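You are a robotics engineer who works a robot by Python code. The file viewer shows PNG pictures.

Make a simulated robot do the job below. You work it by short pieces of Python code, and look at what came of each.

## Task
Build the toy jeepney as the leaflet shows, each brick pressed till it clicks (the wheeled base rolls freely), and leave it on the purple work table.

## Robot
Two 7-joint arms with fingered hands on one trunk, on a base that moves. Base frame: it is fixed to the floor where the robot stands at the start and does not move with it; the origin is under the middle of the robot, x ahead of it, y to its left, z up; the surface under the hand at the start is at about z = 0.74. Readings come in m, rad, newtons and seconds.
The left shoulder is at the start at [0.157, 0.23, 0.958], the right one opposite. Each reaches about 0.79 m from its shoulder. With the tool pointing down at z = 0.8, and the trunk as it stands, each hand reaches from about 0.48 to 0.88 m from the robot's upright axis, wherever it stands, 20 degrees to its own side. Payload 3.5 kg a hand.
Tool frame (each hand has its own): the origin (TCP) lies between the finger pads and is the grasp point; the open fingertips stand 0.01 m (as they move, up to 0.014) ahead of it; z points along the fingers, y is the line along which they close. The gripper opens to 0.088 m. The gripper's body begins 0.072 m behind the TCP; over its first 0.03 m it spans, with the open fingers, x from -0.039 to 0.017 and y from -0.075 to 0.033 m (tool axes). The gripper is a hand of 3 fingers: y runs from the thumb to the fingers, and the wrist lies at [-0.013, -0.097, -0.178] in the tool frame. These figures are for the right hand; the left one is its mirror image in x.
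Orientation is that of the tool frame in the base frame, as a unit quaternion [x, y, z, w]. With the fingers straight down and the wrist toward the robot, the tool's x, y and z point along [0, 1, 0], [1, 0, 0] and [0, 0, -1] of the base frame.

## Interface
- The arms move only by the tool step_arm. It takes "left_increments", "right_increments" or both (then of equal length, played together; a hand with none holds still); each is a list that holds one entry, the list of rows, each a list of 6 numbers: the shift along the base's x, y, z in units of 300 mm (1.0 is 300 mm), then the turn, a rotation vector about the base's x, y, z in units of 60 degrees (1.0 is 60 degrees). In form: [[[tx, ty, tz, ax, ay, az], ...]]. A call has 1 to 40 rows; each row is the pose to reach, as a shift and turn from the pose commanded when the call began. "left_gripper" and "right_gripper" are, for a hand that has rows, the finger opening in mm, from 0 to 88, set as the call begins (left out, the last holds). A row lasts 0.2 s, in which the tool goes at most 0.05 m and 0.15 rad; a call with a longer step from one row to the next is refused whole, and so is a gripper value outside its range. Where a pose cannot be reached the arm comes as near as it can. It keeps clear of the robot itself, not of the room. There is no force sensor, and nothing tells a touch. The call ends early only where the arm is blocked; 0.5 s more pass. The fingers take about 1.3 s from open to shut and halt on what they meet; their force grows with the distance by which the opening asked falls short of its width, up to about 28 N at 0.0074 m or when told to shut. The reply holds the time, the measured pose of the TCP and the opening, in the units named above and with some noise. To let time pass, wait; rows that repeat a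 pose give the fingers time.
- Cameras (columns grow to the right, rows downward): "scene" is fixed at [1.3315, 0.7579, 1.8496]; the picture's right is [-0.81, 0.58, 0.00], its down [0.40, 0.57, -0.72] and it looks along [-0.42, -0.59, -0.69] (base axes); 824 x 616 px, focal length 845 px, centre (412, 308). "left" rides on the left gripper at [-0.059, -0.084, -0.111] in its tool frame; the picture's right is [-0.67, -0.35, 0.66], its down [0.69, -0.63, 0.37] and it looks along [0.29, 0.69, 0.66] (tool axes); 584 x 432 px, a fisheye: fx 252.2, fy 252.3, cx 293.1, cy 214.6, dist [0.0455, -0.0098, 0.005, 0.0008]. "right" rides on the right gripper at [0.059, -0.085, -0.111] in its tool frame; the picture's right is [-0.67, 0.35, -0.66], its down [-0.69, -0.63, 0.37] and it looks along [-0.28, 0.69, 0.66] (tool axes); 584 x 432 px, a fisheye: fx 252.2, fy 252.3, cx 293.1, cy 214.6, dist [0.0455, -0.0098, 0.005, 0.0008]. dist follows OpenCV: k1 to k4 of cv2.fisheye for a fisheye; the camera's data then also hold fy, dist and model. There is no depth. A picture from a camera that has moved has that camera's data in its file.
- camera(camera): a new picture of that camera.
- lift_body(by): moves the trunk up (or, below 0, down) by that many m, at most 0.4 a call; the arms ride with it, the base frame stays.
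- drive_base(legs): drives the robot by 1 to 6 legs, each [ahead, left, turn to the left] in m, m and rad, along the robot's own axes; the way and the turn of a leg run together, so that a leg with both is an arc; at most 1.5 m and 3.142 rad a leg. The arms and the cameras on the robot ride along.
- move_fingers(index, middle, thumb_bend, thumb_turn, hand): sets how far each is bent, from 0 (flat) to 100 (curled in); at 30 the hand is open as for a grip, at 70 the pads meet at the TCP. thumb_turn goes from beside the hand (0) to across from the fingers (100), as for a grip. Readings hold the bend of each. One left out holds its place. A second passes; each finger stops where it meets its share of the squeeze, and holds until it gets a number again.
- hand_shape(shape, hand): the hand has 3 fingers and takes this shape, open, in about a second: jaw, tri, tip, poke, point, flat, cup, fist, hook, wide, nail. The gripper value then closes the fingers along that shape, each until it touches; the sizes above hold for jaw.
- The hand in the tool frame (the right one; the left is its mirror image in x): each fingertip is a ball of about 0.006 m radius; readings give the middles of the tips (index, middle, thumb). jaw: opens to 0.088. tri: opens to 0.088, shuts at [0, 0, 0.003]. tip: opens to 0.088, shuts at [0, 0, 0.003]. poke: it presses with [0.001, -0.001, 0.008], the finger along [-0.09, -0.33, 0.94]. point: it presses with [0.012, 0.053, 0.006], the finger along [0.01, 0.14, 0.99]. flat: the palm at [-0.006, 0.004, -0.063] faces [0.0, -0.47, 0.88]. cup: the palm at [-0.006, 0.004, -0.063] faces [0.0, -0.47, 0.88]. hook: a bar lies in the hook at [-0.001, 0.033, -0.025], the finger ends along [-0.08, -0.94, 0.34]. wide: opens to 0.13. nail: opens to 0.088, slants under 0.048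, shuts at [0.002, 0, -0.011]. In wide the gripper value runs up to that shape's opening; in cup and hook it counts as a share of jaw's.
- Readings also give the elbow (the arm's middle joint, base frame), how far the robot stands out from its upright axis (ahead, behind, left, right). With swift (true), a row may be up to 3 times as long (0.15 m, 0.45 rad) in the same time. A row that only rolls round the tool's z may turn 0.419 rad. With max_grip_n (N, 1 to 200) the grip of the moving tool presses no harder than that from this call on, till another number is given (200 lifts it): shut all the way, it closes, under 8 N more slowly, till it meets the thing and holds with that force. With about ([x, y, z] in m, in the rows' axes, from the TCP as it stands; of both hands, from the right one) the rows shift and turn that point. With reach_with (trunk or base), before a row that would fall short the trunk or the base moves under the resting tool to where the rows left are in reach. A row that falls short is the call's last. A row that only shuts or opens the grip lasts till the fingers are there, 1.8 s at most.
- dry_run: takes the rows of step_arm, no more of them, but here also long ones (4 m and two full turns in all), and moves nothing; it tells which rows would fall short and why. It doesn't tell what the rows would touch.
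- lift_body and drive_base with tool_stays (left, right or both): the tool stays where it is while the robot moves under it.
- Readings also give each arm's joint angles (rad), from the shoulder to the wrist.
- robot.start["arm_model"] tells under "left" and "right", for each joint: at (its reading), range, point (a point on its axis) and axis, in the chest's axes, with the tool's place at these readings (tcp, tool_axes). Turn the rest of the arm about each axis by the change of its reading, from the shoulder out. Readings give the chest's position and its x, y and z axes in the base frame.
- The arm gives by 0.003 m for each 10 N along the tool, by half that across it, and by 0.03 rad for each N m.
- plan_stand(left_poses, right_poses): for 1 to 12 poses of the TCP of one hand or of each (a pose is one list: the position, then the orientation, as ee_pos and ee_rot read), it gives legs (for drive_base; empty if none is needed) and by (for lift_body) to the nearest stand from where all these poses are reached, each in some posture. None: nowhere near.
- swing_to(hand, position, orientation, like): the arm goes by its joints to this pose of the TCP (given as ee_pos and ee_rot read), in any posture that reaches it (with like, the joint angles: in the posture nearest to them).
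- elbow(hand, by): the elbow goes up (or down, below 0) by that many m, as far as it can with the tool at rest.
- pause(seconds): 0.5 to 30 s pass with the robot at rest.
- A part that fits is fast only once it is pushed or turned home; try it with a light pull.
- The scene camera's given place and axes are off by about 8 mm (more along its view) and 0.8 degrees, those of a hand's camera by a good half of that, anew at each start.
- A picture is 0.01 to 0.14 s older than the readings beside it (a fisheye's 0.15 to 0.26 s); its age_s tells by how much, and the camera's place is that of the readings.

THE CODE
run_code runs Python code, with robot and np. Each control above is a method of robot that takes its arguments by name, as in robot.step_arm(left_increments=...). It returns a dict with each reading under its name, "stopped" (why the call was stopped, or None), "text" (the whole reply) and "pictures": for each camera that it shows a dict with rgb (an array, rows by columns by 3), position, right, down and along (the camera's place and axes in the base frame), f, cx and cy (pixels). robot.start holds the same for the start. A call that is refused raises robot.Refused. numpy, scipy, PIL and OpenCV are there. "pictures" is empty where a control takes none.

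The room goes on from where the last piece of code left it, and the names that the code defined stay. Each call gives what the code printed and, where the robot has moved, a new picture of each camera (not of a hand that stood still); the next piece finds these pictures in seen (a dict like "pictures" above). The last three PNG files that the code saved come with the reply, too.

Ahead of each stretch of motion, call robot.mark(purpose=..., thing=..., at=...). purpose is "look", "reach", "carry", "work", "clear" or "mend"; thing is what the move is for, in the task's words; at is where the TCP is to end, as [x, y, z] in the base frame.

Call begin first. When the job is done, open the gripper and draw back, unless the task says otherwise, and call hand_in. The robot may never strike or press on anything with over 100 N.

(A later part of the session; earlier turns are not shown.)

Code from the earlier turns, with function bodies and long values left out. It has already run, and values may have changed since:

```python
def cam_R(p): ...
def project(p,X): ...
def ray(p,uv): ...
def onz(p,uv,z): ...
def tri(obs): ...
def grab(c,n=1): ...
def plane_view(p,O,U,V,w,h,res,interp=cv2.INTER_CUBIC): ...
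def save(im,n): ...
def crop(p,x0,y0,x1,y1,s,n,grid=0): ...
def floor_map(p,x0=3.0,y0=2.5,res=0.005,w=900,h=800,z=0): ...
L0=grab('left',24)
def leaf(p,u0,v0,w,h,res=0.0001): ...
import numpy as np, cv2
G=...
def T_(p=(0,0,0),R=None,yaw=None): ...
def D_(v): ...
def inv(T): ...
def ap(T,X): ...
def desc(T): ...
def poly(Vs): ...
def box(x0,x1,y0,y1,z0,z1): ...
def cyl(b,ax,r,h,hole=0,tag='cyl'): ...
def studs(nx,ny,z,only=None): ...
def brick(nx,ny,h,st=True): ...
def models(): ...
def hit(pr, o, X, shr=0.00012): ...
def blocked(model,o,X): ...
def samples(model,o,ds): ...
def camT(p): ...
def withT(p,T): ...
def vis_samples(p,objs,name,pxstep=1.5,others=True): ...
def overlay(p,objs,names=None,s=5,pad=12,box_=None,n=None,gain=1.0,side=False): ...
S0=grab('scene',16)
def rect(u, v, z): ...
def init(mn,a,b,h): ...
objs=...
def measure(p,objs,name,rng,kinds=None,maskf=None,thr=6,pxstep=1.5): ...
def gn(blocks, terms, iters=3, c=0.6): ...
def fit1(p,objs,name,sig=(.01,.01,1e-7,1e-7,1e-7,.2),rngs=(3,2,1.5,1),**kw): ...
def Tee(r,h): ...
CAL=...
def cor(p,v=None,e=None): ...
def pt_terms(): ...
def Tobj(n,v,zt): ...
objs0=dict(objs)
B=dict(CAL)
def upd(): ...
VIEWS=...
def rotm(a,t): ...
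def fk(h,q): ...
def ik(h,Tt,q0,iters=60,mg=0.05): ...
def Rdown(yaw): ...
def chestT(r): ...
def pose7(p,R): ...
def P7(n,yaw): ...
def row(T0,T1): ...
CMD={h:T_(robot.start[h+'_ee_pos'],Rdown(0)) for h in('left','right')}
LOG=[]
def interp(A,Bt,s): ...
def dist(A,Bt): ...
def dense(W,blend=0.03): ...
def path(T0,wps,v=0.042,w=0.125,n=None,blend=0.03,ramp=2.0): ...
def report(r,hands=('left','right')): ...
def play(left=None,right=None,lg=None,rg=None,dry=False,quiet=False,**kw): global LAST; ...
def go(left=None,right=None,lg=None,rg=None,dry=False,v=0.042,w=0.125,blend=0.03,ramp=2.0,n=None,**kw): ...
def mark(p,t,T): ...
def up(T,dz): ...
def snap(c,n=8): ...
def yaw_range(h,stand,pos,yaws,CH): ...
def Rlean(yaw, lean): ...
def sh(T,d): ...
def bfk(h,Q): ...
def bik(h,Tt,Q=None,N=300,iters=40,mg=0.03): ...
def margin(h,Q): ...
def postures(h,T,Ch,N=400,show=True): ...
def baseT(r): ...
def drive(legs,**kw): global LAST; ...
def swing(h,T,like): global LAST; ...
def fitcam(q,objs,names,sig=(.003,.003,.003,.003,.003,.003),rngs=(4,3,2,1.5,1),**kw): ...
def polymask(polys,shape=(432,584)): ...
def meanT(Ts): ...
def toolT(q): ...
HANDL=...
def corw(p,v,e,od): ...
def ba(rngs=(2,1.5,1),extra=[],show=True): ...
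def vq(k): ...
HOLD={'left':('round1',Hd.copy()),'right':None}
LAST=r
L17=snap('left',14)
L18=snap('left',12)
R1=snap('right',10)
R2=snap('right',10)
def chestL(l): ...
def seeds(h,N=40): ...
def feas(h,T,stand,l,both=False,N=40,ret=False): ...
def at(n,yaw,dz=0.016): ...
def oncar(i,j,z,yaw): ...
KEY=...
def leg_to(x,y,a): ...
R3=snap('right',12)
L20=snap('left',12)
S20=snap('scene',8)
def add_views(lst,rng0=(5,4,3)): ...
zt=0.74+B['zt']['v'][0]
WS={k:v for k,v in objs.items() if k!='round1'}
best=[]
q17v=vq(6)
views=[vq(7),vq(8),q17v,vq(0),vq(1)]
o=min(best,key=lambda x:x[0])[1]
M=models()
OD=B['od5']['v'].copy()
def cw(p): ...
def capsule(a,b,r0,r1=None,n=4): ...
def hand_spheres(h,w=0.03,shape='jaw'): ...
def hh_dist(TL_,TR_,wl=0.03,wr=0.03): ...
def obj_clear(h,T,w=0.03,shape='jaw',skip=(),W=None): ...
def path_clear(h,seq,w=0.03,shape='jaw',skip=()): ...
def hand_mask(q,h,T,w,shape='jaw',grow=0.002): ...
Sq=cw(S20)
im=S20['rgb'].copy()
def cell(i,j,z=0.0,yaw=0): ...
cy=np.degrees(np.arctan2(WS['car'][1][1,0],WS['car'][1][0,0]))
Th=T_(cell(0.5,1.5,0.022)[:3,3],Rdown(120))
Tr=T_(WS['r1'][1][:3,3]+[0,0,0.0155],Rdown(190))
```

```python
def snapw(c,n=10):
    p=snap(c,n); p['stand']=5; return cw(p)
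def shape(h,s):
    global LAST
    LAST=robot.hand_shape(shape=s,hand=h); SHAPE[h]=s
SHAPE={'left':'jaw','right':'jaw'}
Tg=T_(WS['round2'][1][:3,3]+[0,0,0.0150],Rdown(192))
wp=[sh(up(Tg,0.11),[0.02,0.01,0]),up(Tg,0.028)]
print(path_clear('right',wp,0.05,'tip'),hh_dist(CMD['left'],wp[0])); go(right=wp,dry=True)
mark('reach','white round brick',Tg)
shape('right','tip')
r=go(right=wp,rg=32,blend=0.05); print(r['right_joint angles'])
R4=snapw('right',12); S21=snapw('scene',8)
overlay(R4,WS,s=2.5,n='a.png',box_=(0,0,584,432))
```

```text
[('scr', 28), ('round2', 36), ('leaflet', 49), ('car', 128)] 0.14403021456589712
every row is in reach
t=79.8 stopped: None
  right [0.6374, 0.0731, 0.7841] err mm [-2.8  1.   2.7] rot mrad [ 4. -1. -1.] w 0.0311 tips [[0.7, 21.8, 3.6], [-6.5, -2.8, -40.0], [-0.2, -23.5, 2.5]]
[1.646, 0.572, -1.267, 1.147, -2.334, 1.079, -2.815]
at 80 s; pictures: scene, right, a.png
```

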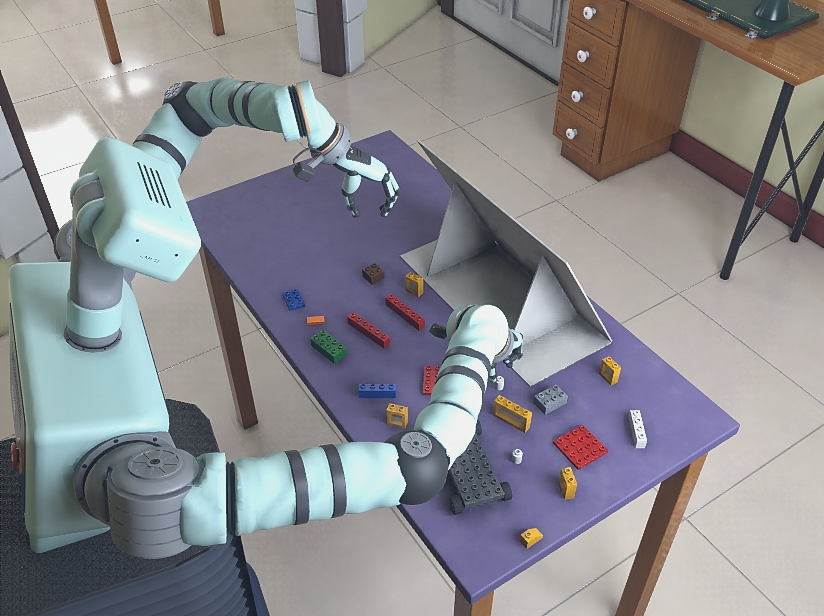

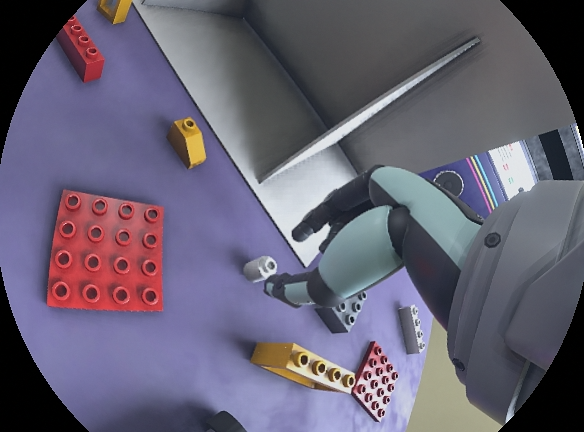

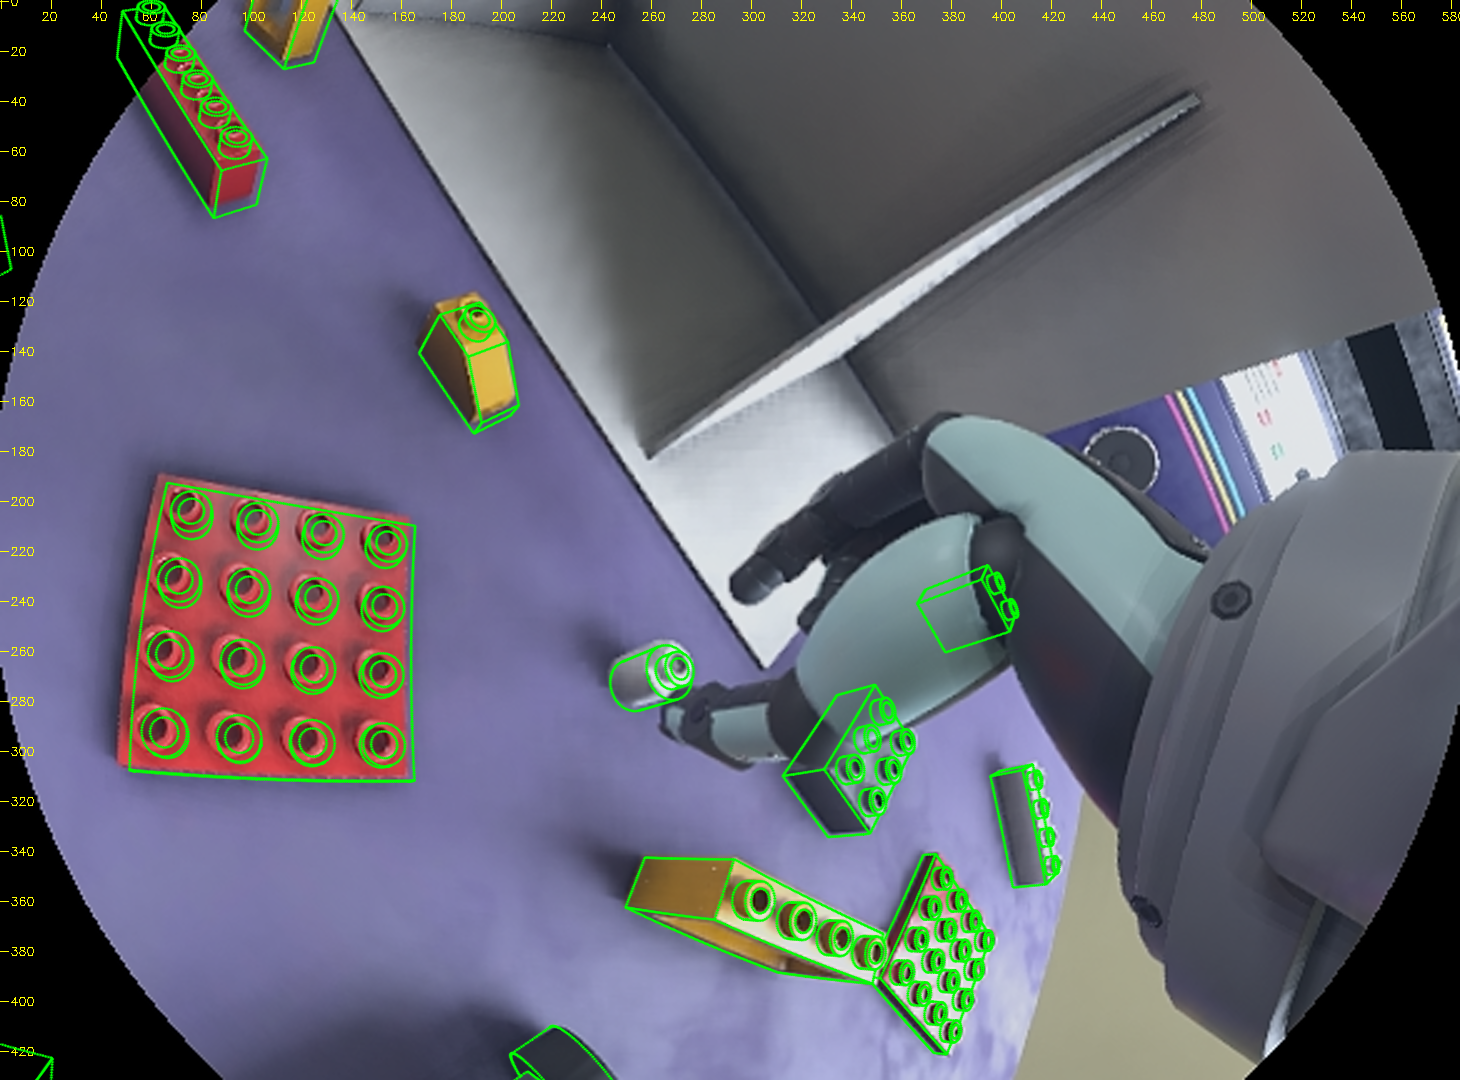

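```python
def raw(p,**k):
    return p
R4r=snap('right',14); R4r['stand']=5; R4r['mask']=hand_mask(cw(R4r),'right',toolT(cw(R4r)),0.032,'tip')
add_views([(R4r,['roofA','slope2','round2','scr','roofB','white','red2'])]); OD=B['od5']['v'].copy(); zt=0.74+B['zt']['v'][0]
for n in WS:
    if n!='car': WS[n]=objs[n]
ST=(1.318,-0.1045,166.8)
def feas2(h,T,stand,l):
    Ch=T_([stand[0],stand[1],0],yaw=stand[2])@chestL(l); Q=seeds(h,50); Q2=Q.copy(); Q2[:,5]*=-1; Q=np.vstack([Q,Q2])
    Q,ok,pts=bik(h,inv(Ch)@T,Q,iters=22); el=ap(Ch,pts[:,3]); ok&=(Q[:,1]<1.85)&(el[:,2]>0.86); s=''
    for sg in(1,-1):
        k=np.where(ok&(sg*Q[:,5]>0))[0]
        if len(k): b=k[margin(h,Q[k]).argmax()]; s+=' %s %5.2f %s z%.2f'%('+-'[sg<0],margin(h,Q[b]),np.array2string(Q[b],precision=1,suppress_small=True,formatter={'float':lambda x:'%4.1f'%x}),el[b,2])
        else: s+=' %s  none'%('+-'[sg<0])+' '*42
    return s
for h,n,T in KEY:
    if h=='right': print('%8s'%n,feas2(h,T,ST,0.07))
print(feas2('right',T_(cell(9,3,0.02)[:3,3],Rdown(215)),ST,0.07))
```

```text
scene [  3.9   0.4 -12.7   4.6   7.3   8.1] [2.6 2.2 1.3 1.4 1.7 1.3]
left [ 3.6  5.3  0.9 -1.3 -2.4 -7.2] [0.5 0.5 0.7 1.2 1.3 1.3]
right [-1.4  3.9 -5.9  6.6  2.9 -0.6] [0.7 0.7 0.9 1.7 1.4 1.7]
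zt [-1.5] [0.6]
e0 [0. 0. 0. 0. 0. 0.] [0. 0. 0. 0. 0. 0.]
e1 [ 0.2 -0.2  0.2  0.   0.2 -0.8] [0.5 0.5 0.4 1.2 1.3 1.1]
e2 [ 0.3  0.1 -0.1  1.1  0.6 -1. ] [0.4 0.4 0.5 1.2 1.3 1.4]
e3 [ 0.   0.7 -0.  -1.   0.5 -0.1] [0.4 0.4 0.5 1.1 1.3 1.3]
od0 [0. 0. 0. 0.] [0. 0. 0. 0.]
e4 [ 0.3 -0.8 -0.6  0.4 -1.1  1.9] [0.6 0.5 0.5 1.4 1.6 1.5]
od1 [-1.1  0.4  0.8 -0.8] [0.9 0.8 0.4 2.3]
e5 [-0.1 -0.1 -0.1  0.2 -0.2  0. ] [0.5 0.5 0.6 1.9 1.8 2. ]
e6 [ 0.4  0.3  0.4 -0.6  1.8 -0. ] [0.5 0.6 0.5 1.5 1.4 1.5]
od2 [ 0.3  1.3 -0.4 -1.7] [0.8 0.9 0.4 2.1]
e7 [-0.1  0.5  0.1 -0.8 -0.5 -0.8] [0.5 0.5 0.5 1.4 1.5 1.4]
od5 [ 2.  -2.9 -0.1 -1.1] [1.2 1.  0.4 1.8]
e8 [ 0.4 -0.  -0.6  1.1 -0.3  0.2] [0.5 0.5 0.5 1.4 1.4 1.4]
e9 [ 0.2 -0.1 -0.2 -0.6  1.4 -1.2] [0.6 0.6 0.6 1.8 1.6 1.8]
od4 [2.  0.5 0.2 0.9] [2.  1.6 0.5 2.7]
e10 [ 0.   0.  -0.1  0.4  0.5  0.5] [0.6 0.6 0.6 1.7 1.6 1.9]
od3 [-0.3 -4.5  0.1 -1.7] [2.1 1.7 0.5 3. ]
e11 [-0.1  0.5  0.7 -1.  -0.4  0.3] [0.5 0.5 0.5 1.5 1.4 1.4]
      r1  +  0.57 [ 1.9  1.0 -2.0  1.6 -2.3  0.7 -2.0] z1.08 -  0.96 [ 1.0  0.6 -0.5  1.6  1.0 -1.6  1.0] z0.86
  round2  +  0.71 [ 1.9  0.5 -1.8  1.1 -2.1  0.8 -2.3] z1.05 -  0.92 [ 1.8  0.5 -1.6  1.1  1.4 -1.0  1.2] z1.02
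   front  +  0.36 [ 1.9  1.3 -1.9  2.0 -2.5  0.9 -2.0] z1.11 -  0.51 [ 0.8  1.0 -0.4  2.0  1.2 -1.7  1.2] z0.88
  slope1  +  0.85 [ 1.6  1.0 -1.6  0.9 -1.1  1.6  0.8] z1.02 -  0.58 [ 1.2  0.8 -0.3  0.9  2.3 -2.3 -0.8] z0.91
 slope1b  +  0.55 [ 1.9  1.0 -2.0  1.5 -2.3  1.7 -1.3] z1.09 -  0.12 [ 1.9  1.0 -1.9  1.5  1.8 -1.7  2.9] z1.08
   fr161  +  0.27 [ 2.0  1.2 -2.0  2.0 -2.6  1.1 -1.7] z1.12 -  0.51 [ 0.9  0.8 -0.5  2.0  1.2 -2.0  1.6] z0.86
    grey  +  0.25 [ 1.9  0.4 -2.0  0.7 -1.4  0.7 -2.8] z1.03 -  0.64 [ 1.8  0.5 -1.7  0.7  1.7 -0.8  0.8] z1.01
   fr251  +  0.98 [ 1.2  1.1 -0.8  1.5 -1.7  1.4  1.8] z0.95 -  0.80 [ 1.0  0.7 -0.2  1.5  2.1 -2.0 -0.3] z0.86
    fr71  +  0.65 [ 2.0  0.8 -1.9  1.5 -2.2  2.0 -1.1] z1.10 -  0.39 [ 1.7  0.8 -1.5  1.5  2.3 -2.5 -2.6] z1.04
     scr  +  0.26 [ 1.9  0.8 -1.9  1.3 -1.7  0.6 -2.7] z1.08 -  1.19 [ 1.6  0.8 -1.3  1.3  1.5 -1.0  0.7] z0.99
    winC  +  0.65 [ 1.9  1.0 -1.9  1.4 -2.2  0.9 -2.0] z1.08 -  1.14 [ 1.2  0.8 -0.6  1.4  1.1 -1.6  1.3] z0.91
    winD  +  none                                           -  none                                          
   roofB  +  0.18 [ 1.8  0.7 -1.8  0.8 -1.7  0.7 -2.8] z1.03 -  0.80 [ 1.7  0.7 -1.6  0.8  1.7 -0.8  0.7] z1.01
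   white  +  none                                           -  none                                          
    w251  +  0.95 [ 1.2  1.0 -0.7  1.6 -1.9  1.6  1.9] z0.96 -  0.71 [ 1.1  0.7 -0.2  1.6  2.2 -2.1 -0.1] z0.89
     w71  +  0.67 [ 2.1  0.7 -1.9  1.5 -2.2  2.2 -1.2] z1.13 -  0.36 [ 2.0  0.8 -1.7  1.5  2.5 -2.4 -2.6] z1.10
 +  0.39 [ 0.9  0.8 -0.2  1.7 -2.5  1.6  2.4] z0.87 -  0.81 [ 0.9  0.8 -0.2  1.7  1.7 -1.6  0.2] z0.86
at 80 s; pictures: none, as the robot has not moved
```

```python
q=vq(11); o={'car':WS['car']}
fit1([vq(7),vq(8),withT(dict(L17),camT(vq(6))),vq(0),vq(1)],o,'car',sig=(.002,.002,.002,1e-7,1e-7,.02),rngs=(1.5,1,1),kinds=['stud_top','hole','sil','crease']); WS['car']=o['car']; print(desc(WS['car'][1]),WS['car'][1][2,3]-zt)
Tnow=toolT(q); print('tool',desc(Tnow)); print('cmd ',desc(CMD['right']))
im=overlay(q,WS,['round2'],s=8,box_=(235,210,325,310))
for X in ap(Tnow,LAST['right_fingertips']):
    u=project(q,X); cv2.circle(im,(int((u[0]-235+.5)*8),int((u[1]-210+.5)*8)),int(8*252*0.006/np.linalg.norm(X-q['position'])),(255,0,0),1)
save(im,'a.png')
for yaw in(175,185,195):
    Tp=T_(cell(9,3,0.015+0.012)[:3,3],Rdown(yaw)); Tp2=T_(cell(9,0,0.015+0.012)[:3,3],Rdown(yaw)); Tr=T_(WS['r1'][1][:3,3]+[0,0,0.0155],Rdown(185))
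    print(yaw,hh_dist(Th,Tp),hh_dist(Th,Tp2))
    s=path(CMD['right'],[up(CMD['right'],-0.028),up(CMD['right'],0.045),up(Tp,0.03),Tp,up(Tp,-0.02),up(Tp,0.03),up(Tr,0.07),Tr,up(Tr,0.07),up(Tp2,0.03),Tp2,up(Tp2,-0.02)],v=0.035,w=0.15,ramp=0,blend=0.005); print(len(s)); play(right=s,dry=True)
```

```text
mm[796.75 173.93 769.66] yaw 71.65 pitch 0.00 roll 0.00 0.031138741679319626
tool mm[639.20 70.43 781.45] yaw -78.04 pitch 0.29 roll -179.86
cmd  mm[640.19 72.06 781.38] yaw -78.00 pitch 0.00 roll 180.00
175 0.07023533772448909 0.06738677257216913
24
every row is in reach
185 0.07265467244232557 0.06807713842647208
24
every row is in reach
195 0.0666782543655966 0.0642430735805138
24
every row is in reach
at 80 s; pictures: scene, a.png
```

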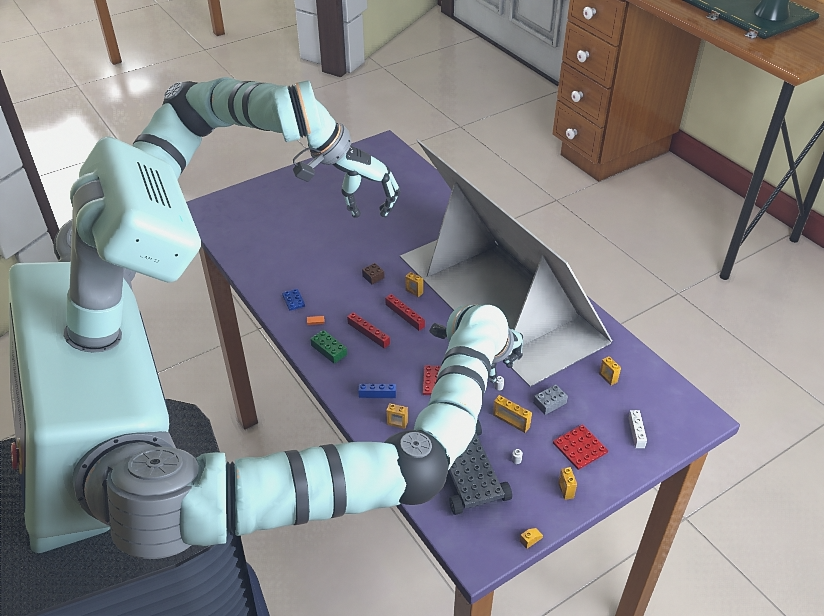

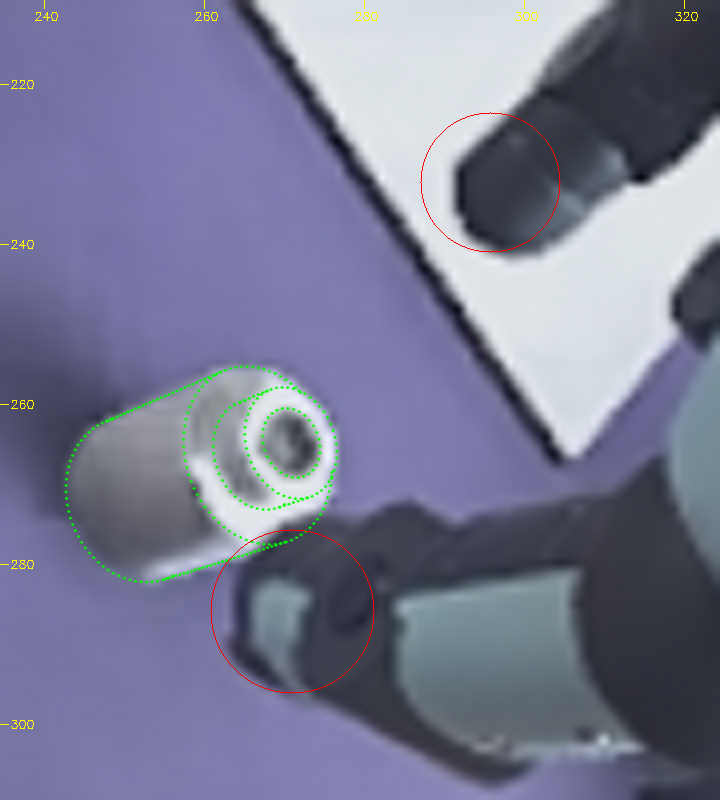

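```python
def rebase(h,Tnow):
    # the command is kept in the measured world frame: only increments go to the robot
    CMD[h]=Tnow.copy()
rebase('right',Tnow)
Tg=T_(WS['round2'][1][:3,3]+[0,0,0.0148],Rdown(192))
r=go(right=[up(Tg,0.012),Tg],v=0.012,blend=0.008)
r=play(right=[Tg]*5,rg=0,max_grip_n=5)
R5=snapw('right',10)
overlay(R5,WS,['round2'],s=9,box_=(255,215,335,300),side=True,n='a.png')
```

```text
t=81.0 stopped: None
  right [0.6389, 0.0755, 0.7553] err mm [-1.2  3.3  2. ] rot mrad [-5.  4. -2.] w 0.0311 tips [[0.7, 21.8, 3.6], [-6.5, -2.8, -40.0], [-0.2, -23.5, 2.5]]
t=82.8 stopped: None
  right [0.6389, 0.0757, 0.7557] err mm [-1.2  3.5  2.4] rot mrad [-5.  4. -2.] w 0.0079 tips [[1.2, 8.9, 3.9], [-7.4, -3.3, -44.9], [0.6, -14.1, 3.7]]
at 83 s; pictures: scene, right, a.png
```

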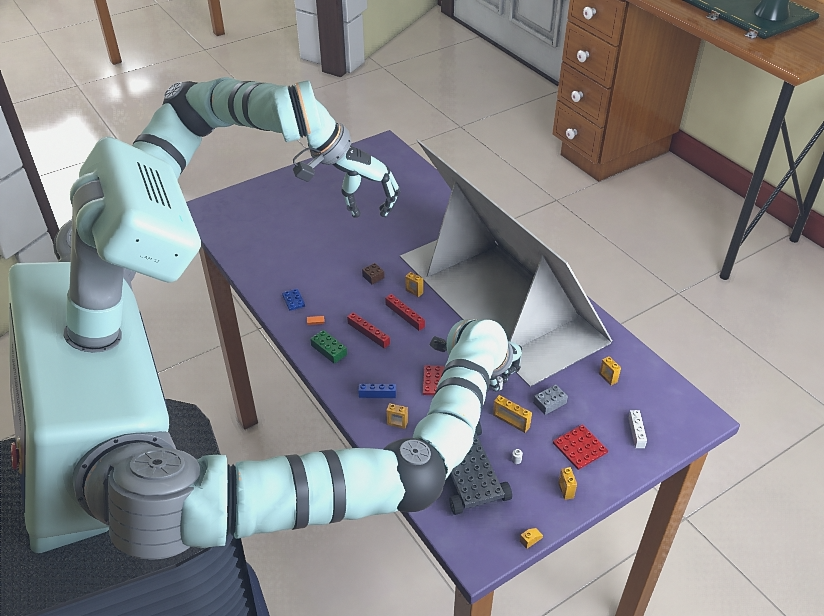

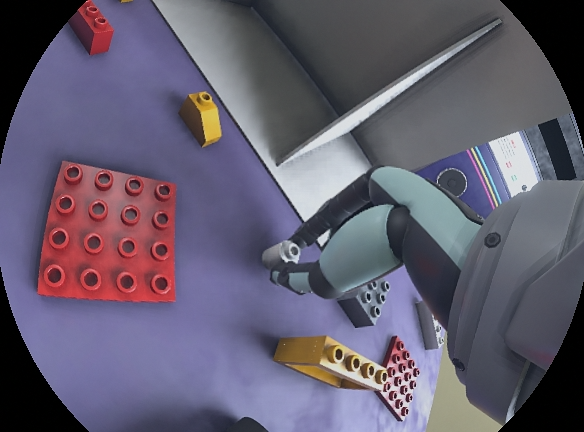

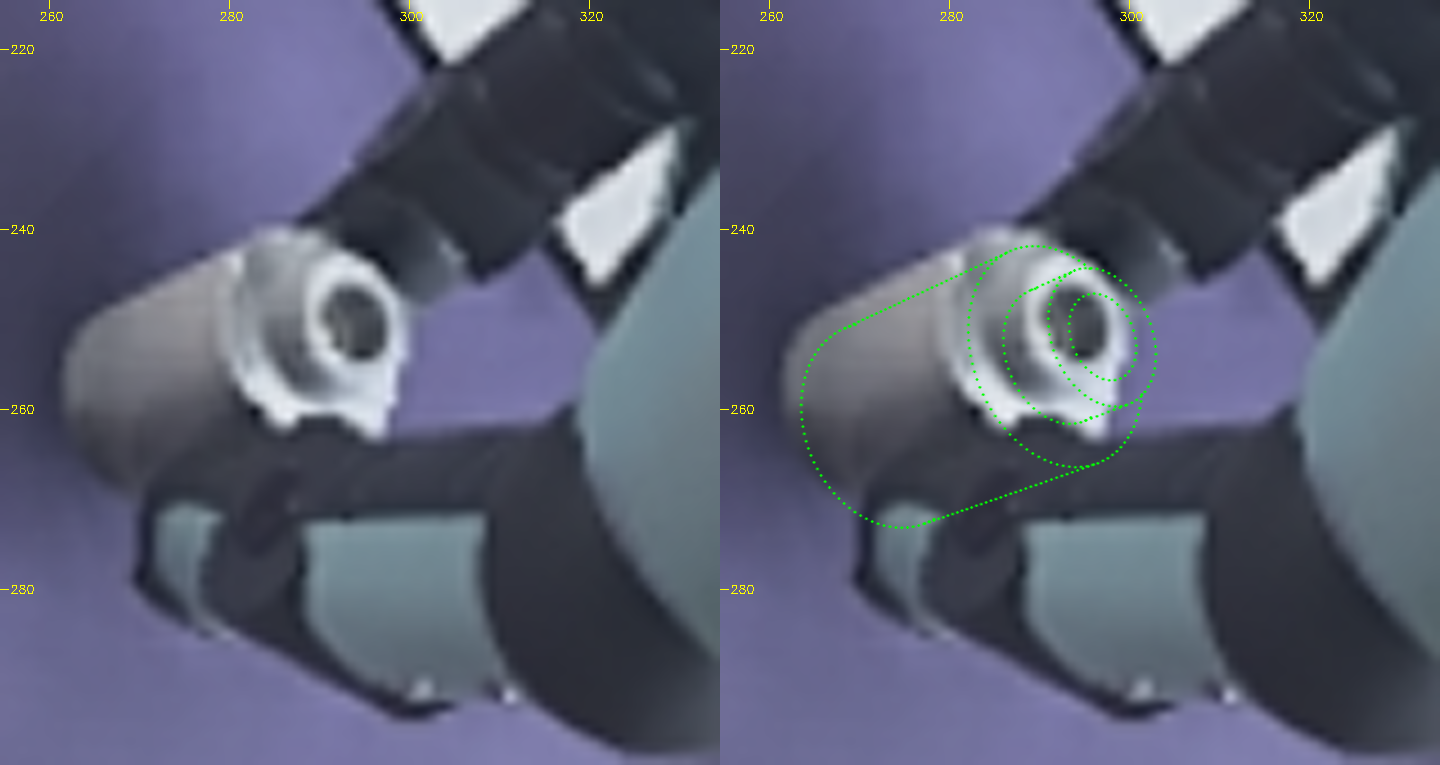

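```python
def hand_spheres(h,w=0.03,shape='jaw',tips=None):
    y=w/2+0.0065; ys=(y,y,y) if tips is None else (tips[0][1],tips[1][1],-tips[2][1]); S=[]
    for k,(xt,xk) in enumerate([(0.005 if shape=='jaw' else 0,0.011),(-0.009,-0.013)]):
        y=ys[k]; pip=(0.5*(xt+xk),0.5*y+0.027,-0.036); dip=(0.85*xt+0.15*xk,0.85*y+0.011,-0.009)
        if shape!='jaw' and k==1: S+=capsule((-0.007,-0.003,-0.04),(-0.011,0.027,-0.031),0.008)+capsule((-0.011,0.027,-0.031),(xk,0.022,-0.073),0.009); continue
        S+=capsule((xt,y,0.0025),dip,0.0057,0.007,5)+capsule(dip,pip,0.007,0.009,6)+capsule(pip,(xk,0.022,-0.073),0.009,None,6)
    y=ys[2]; ip=(0.001,-0.8*y-0.008,-0.014); mp=(0.003,-0.45*y-0.020,-0.042)
    S+=capsule((0,-y,0.002),ip,0.0062,0.0078,6)+capsule(ip,mp,0.0075,0.009,8)+capsule(mp,(0.005,-0.035,-0.08),0.011,0.014,7)
    S+=capsule((-0.008,0.005,-0.088),(-0.012,-0.045,-0.118),0.022,0.028,3)+[(np.array((-0.013,-0.068,-0.138)),0.04),(np.array((-0.013,-0.097,-0.178)),0.055),(np.array((0.064,-0.094,-0.12)),0.022),(np.array((0.035,-0.085,-0.135)),0.015)]
    C=np.array([s[0] for s in S]); Rr=np.array([s[1] for s in S])
    if h=='left': C[:,0]*=-1
    return C,Rr
BODY={'left':polymask([[(0,150),(80,182),(130,157),(190,146),(218,157),(200,190),(190,260),(120,345),(100,432),(0,432)]])}
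BODY['right']=np.roll(BODY['left'][:,::-1],2,1)
uu,vv=np.meshgrid(np.arange(584),np.arange(432)); RIM=np.hypot(uu-293.1,vv-214.6)>285
def occl(TT,tips,grow=0.0012):
    S={h:hand_spheres(h,0,SHAPE[h],tips[h]) for h in TT}
    def f(p,W):
        m=np.zeros(len(W),bool); d=W-p['position']; L=np.linalg.norm(d,axis=1); d=d/L[:,None]
        for h,(C,Rr) in S.items():
            C=ap(TT[h],C)
            if p['cam']==h: C,Rr=C[:-7],Rr[:-7]
            w=C-p['position']; t=d@w.T; m|=(((w*w).sum(1)[None]-t*t<(Rr+grow)[None]**2)&(t>0)&(t<L[:,None]+0.001)).any(1)
        return m
    return f
def look(cams=('left','right'),n=10):
    Q={}
    for c in cams:
        q=snapw(c,n)
        if c!='scene': q['mask']=BODY[c]|RIM
        Q[c]=q
    TT={h:(toolT(Q[h]) if h in Q else CMD[h]) for h in('left','right')}
    return Q,occl(TT,{h:LAST[h+'_fingertips'] for h in TT})
def overlay(p,objs,names=None,s=5,pad=12,box_=None,n=None,gain=1.0,side=False,maskf=None):
    names=names or list(objs); pts=[];hid=[]
    for nm in names:
        X,_,K=vis_samples(p,objs,nm,0.8 if s>5 else 1.2); W=ap(objs[nm][1],X); pts.append(project(p,W)); hid.append(maskf(p,W) if maskf and len(W) else np.zeros(len(W),bool))
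    pts=np.vstack(pts); hid=np.concatenate(hid); h,w=p['rgb'].shape[:2]
    if box_ is None:
        x0,y0=np.maximum(pts.min(0)-pad,0).astype(int); x1,y1=np.minimum(pts.max(0)+pad,[w,h]).astype(int)
    else: x0,y0,x1,y1=[int(v) for v in box_]
    x0=max(x0,0);y0=max(y0,0)
    im=crop(p,x0,y0,x1,y1,s,None,20 if s>2 else 0)
    if gain!=1: im=(255*(im/255.)**(1/gain)).astype(np.uint8)
    im0=im.copy(); im=im.copy()
    for (u,v),hd in zip(pts,hid):
        if abs(u)<2000 and abs(v)<2000: cv2.circle(im,(int(((u-x0+.5)*s-.5)*16),int(((v-y0+.5)*s-.5)*16)),5 if hd else 12,(255,0,255) if hd else (0,255,0),-1,cv2.LINE_AA,4)
    if side: im=np.hstack([im0,im])
    if n: save(im,n)
    return im
def inhand(h,name,refs,sig=(.004,.004,.0003,.02,.02,.1),s=9,n='a.png',rngs=(4,3,2,1.5,1),dT=None):
    Q,mf=look([h],12); q,b=fitcam(Q[h],WS,refs,sig=(.002,.002,.002,.003,.003,.003),rngs=(3,2,1.5,1),maskf=mf)
    T=toolT(q); mf=occl({h:T},{h:LAST[h+'_fingertips']}); o={name:(WS[name][0],WS[name][1]@(np.eye(4) if dT is None else dT))}
    b2,st=fit1(q,o,name,sig=sig,rngs=rngs,maskf=mf)
    Hd=inv(T)@o[name][1]; print('cam corr',(b['v']*1000).round(1),'\ntool',desc(T),'\ncmd ',desc(CMD[h]),'\npart',desc(o[name][1]),st,(b2['sd']*1000).round(1),'\nin hand',desc(Hd))
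    overlay(q,o,s=s,side=True,n=n,maskf=mf); HOLD[h]=(name,Hd); return q,T,o
q,T,o=inhand('right','round2',['roofA','slope2','scr','roofB'])
```

```text
cam corr [-0.3 -0.7  1.   6.6 -6.6 -3.7] 
tool mm[640.97 72.18 755.55] yaw -78.38 pitch 0.12 roll -179.81 
cmd  mm[640.07 72.24 753.32] yaw -78.00 pitch 0.00 roll 180.00 
part mm[640.74 70.88 738.47] yaw 0.01 pitch 0.67 roll 0.11 [(104, 106, 0.3)] [  0.4   0.2   0.3  11.5  14.3 100. ] 
in hand mm[1.26 0.54 17.07] yaw -78.38 pitch -0.83 roll 179.96
at 83 s; pictures: a.png
```

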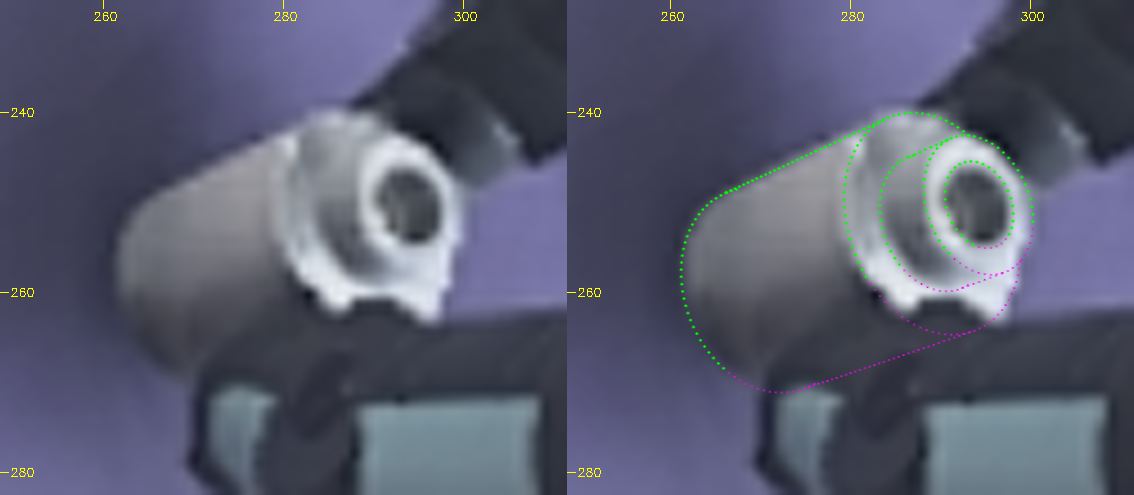

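```python
refs=['roofA','slope2','scr','roofB']
for qq,lab in((cw(R4r),'hover'),(R5,'grip')):
    qq=dict(qq); qq['mask']=BODY['right']|RIM
    q2,b=fitcam(qq,WS,refs+['red2'],sig=(.003,.003,.003,.01,.01,.01),rngs=(5,4,3,2),kinds=['sil','crease','bot'])
    q2,b=fitcam(q2,WS,refs+['red2'],sig=(.003,.003,.003,.01,.01,.01),rngs=(1.5,1,1))
    print(lab,desc(toolT(qq)),'->',desc(toolT(q2)),(b['sd']*1000).round(2),[(n,round(float(np.median(np.abs(measure(q2,WS,n,1.5)['off']))),2)) for n in refs])
overlay(q2,WS,refs+['red2'],s=3.5,n='a.png',box_=(20,0,440,432))
print(desc(Tee(LOG[-3][2],'right')),desc(Tee(LOG[-1][2],'right')))
```

```text
hover mm[639.32 69.91 782.23] yaw -78.01 pitch 0.30 roll -179.90 -> mm[639.19 70.44 781.41] yaw -78.04 pitch 0.29 roll -179.85 [0.18 0.08 0.11 0.42 1.24 0.28] [('roofA', 0.24), ('slope2', 0.17), ('scr', 0.16), ('roofB', 0.3)]
grip mm[640.35 71.74 754.98] yaw -78.16 pitch -0.17 roll 179.74 -> mm[641.54 72.87 755.73] yaw -78.05 pitch -0.01 roll 179.89 [0.12 0.07 0.09 0.39 1.03 0.27] [('roofA', 0.26), ('slope2', 0.19), ('scr', 0.21), ('roofB', 0.34)]
mm[637.40 73.10 784.10] yaw -78.07 pitch 0.23 roll -179.89 mm[638.90 75.70 755.70] yaw -78.14 pitch -0.22 roll 179.73
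at 83 s; pictures: a.png
```

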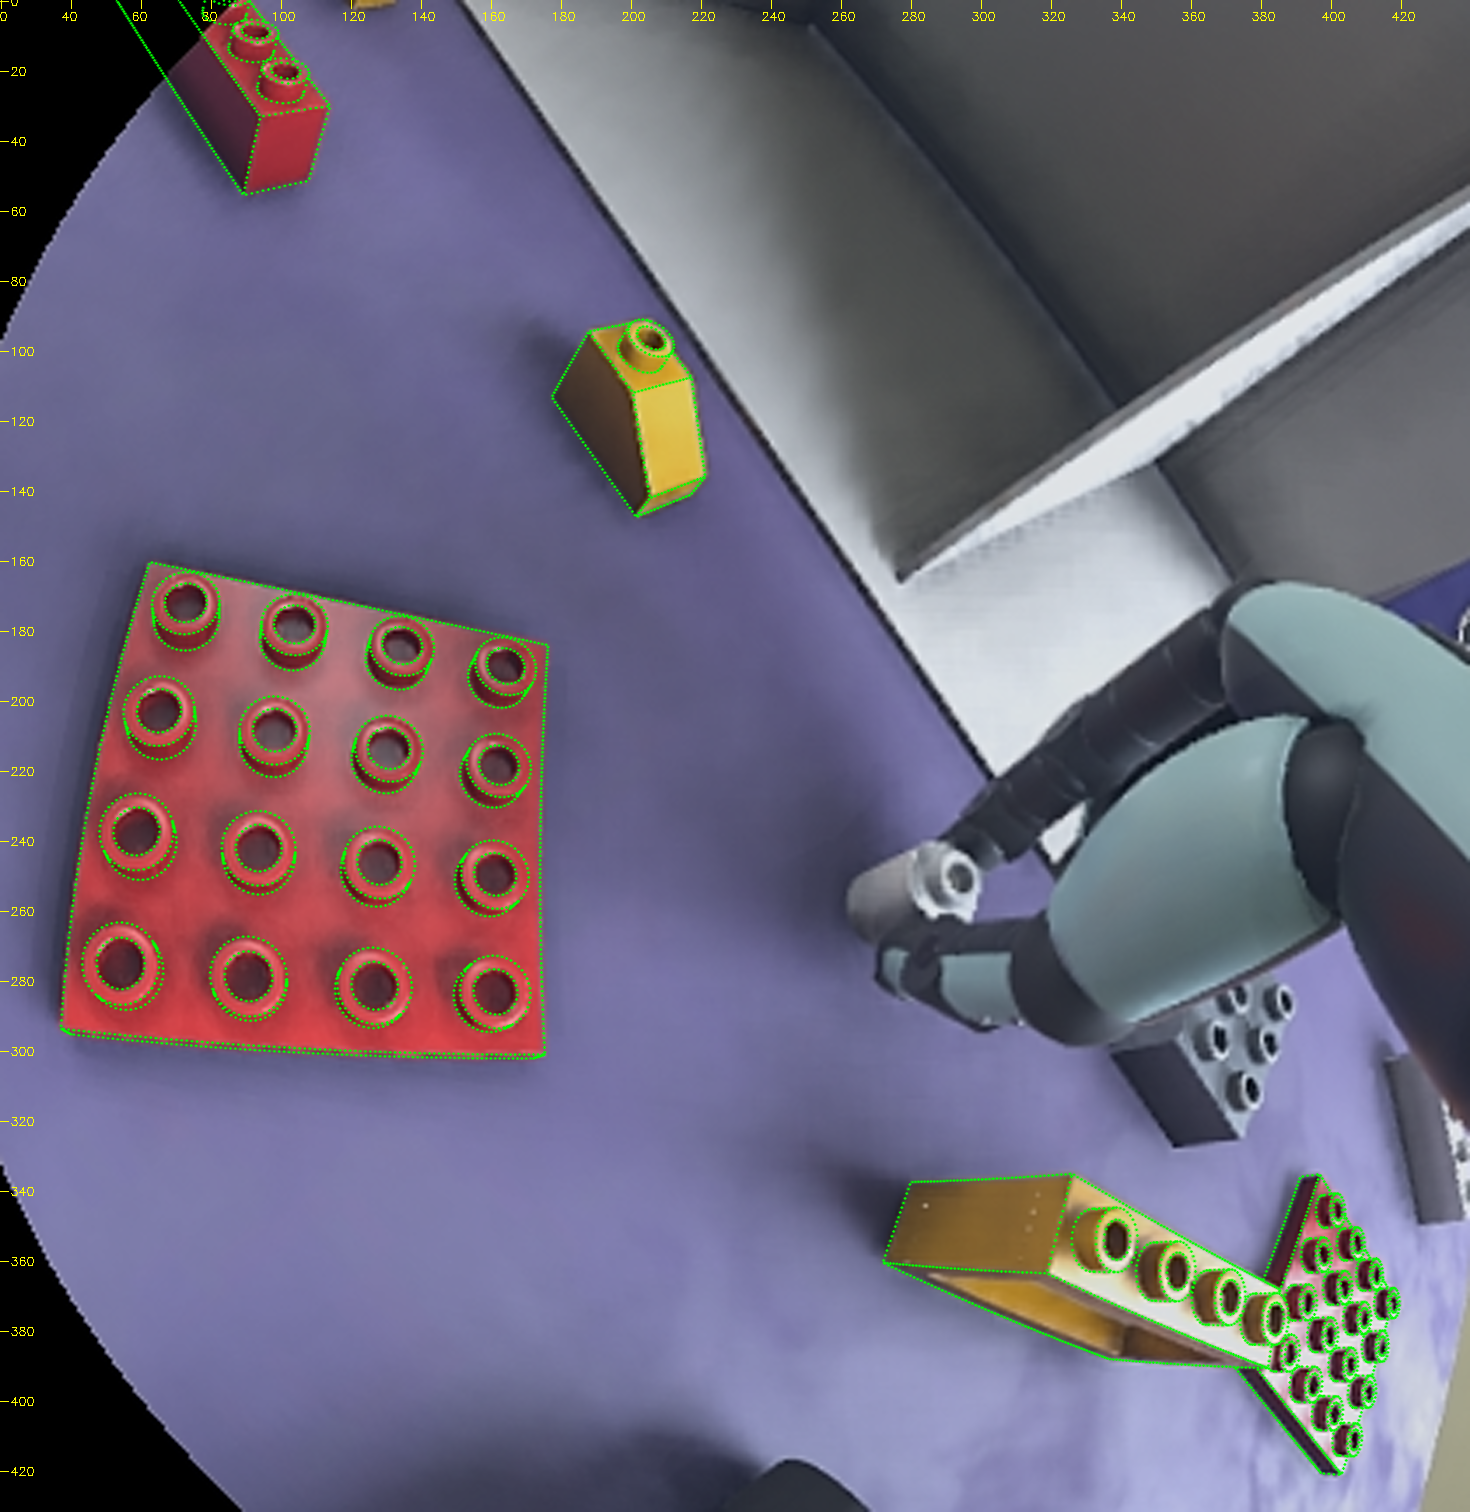

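```python
def both_clear(Lp,Rp,wl=0.03,wr=0.03,**kw):
    n=max(len(path(CMD['left'],Lp,**kw)),len(path(CMD['right'],Rp,**kw))); a=path(CMD['left'],Lp,n=n,**kw); b=path(CMD['right'],Rp,n=n,**kw)
    return round(1000*min(hh_dist(x,y,wl,wr) for x,y in zip(a,b)))
Tq=toolT(q2); Hd=inv(Tq)@sh(o['round2'][1],[0.0005,0.0006,0]); HOLD['right']=('round2',Hd); print(desc(Hd))
Rp=Rdown(186); Tp=T_(cell(9,3,0.0046+0.006)[:3,3]-Rp@Hd[:3,3],Rp)
Th=T_(cell(0.6,1.5,0.0046+0.009+0.006)[:3,3],Rdown(120))
Rw=[up(CMD['right'],0.085),up(Tp,0.04),Tp]; Lw=[sh(up(Th,0.16),[0,-0.14,0]),sh(up(Th,0.05),[0,-0.03,0]),Th]
print(both_clear(Lw,Rw),path_clear('right',Rw,0.016,'tip',['round2']),path_clear('left',Lw,0.03))
go(left=Lw,right=Rw,dry=True)
```

```text
mm[1.29 0.54 17.26] yaw -78.06 pitch -0.57 roll -179.85
57 [('scr', 28), ('car', 28), ('leaflet', 39), ('roofA', 50)] [('car', 23), ('winA', 50), ('scr', 66), ('blue', 110)]
every row is in reach
left fingertips at the last pose, as now bent (base frame): [[0.77, 0.137, 0.787], [0.758, 0.13, 0.787], [0.787, 0.097, 0.788]]
right fingertips at the last pose, as now bent (base frame): [[0.787, 0.252, 0.795], [0.798, 0.262, 0.844], [0.81, 0.256, 0.796]]
at 83 s; pictures: scene
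```

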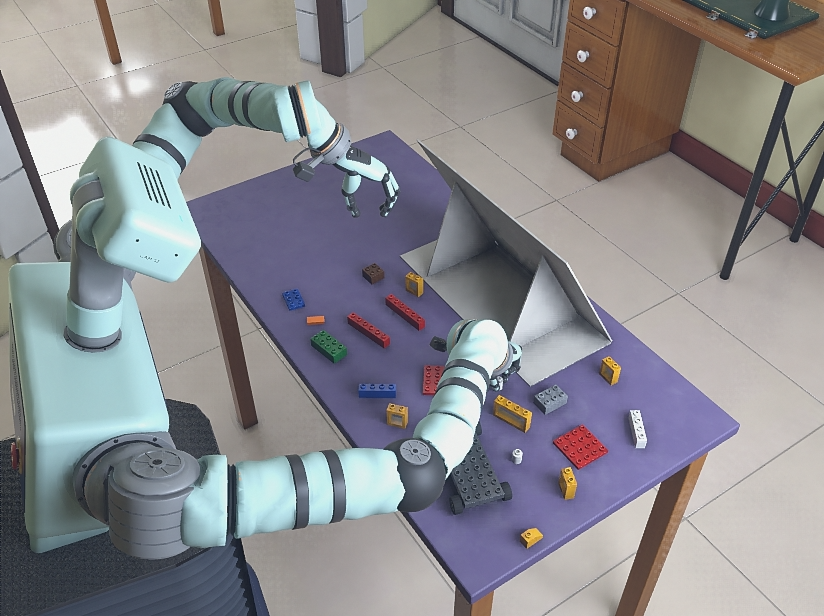

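```python
mark('carry','white round brick',up(Tp,-0.0106))
r=go(left=Lw,right=Rw,lg=10); print(r['left_joint angles'],r['right_joint angles'])
Q,mf=look(('left','right','scene'),12)
def carfit(q,mf,names=('car',),rngs=(3,2,1.5,1,1),sig=(.003,.003,.003,.006,.006,.006)):
    return fitcam(q,WS,list(names),sig=sig,rngs=rngs,maskf=mf)
o=dict(WS); o['round2']=('round',toolT(Q['right'])@Hd)
overlay(Q['right'],o,['car','round2'],s=5,n='a.png',maskf=mf); overlay(Q['left'],o,['car','round2'],s=6,n='b.png',maskf=mf)
```

```text
t=86.3 stopped: None
  left [0.7767, 0.1162, 0.7898] err mm [-0.4  1.5  0.5] rot mrad [-1. -2. -2.] w 0.0106 tips [[-5.7, 10.9, 2.9], [8.4, 10.2, 2.2], [0.6, -11.9, 2.3]]
  right [0.7956, 0.2545, 0.7982] err mm [-1.5  3.3  0.7] rot mrad [-7.  7.  6.] w 0.0059 tips [[1.2, 8.9, 3.9], [-7.4, -3.1, -45.9], [1.0, -13.2, 2.9]]
[1.525, 0.466, -1.096, 1.504, 1.323, -1.288, 0.894] [1.415, 1.347, -1.227, 1.93, -2.327, 1.002, -2.623]
at 86 s; pictures: scene, right, left, a.png, b.png
```

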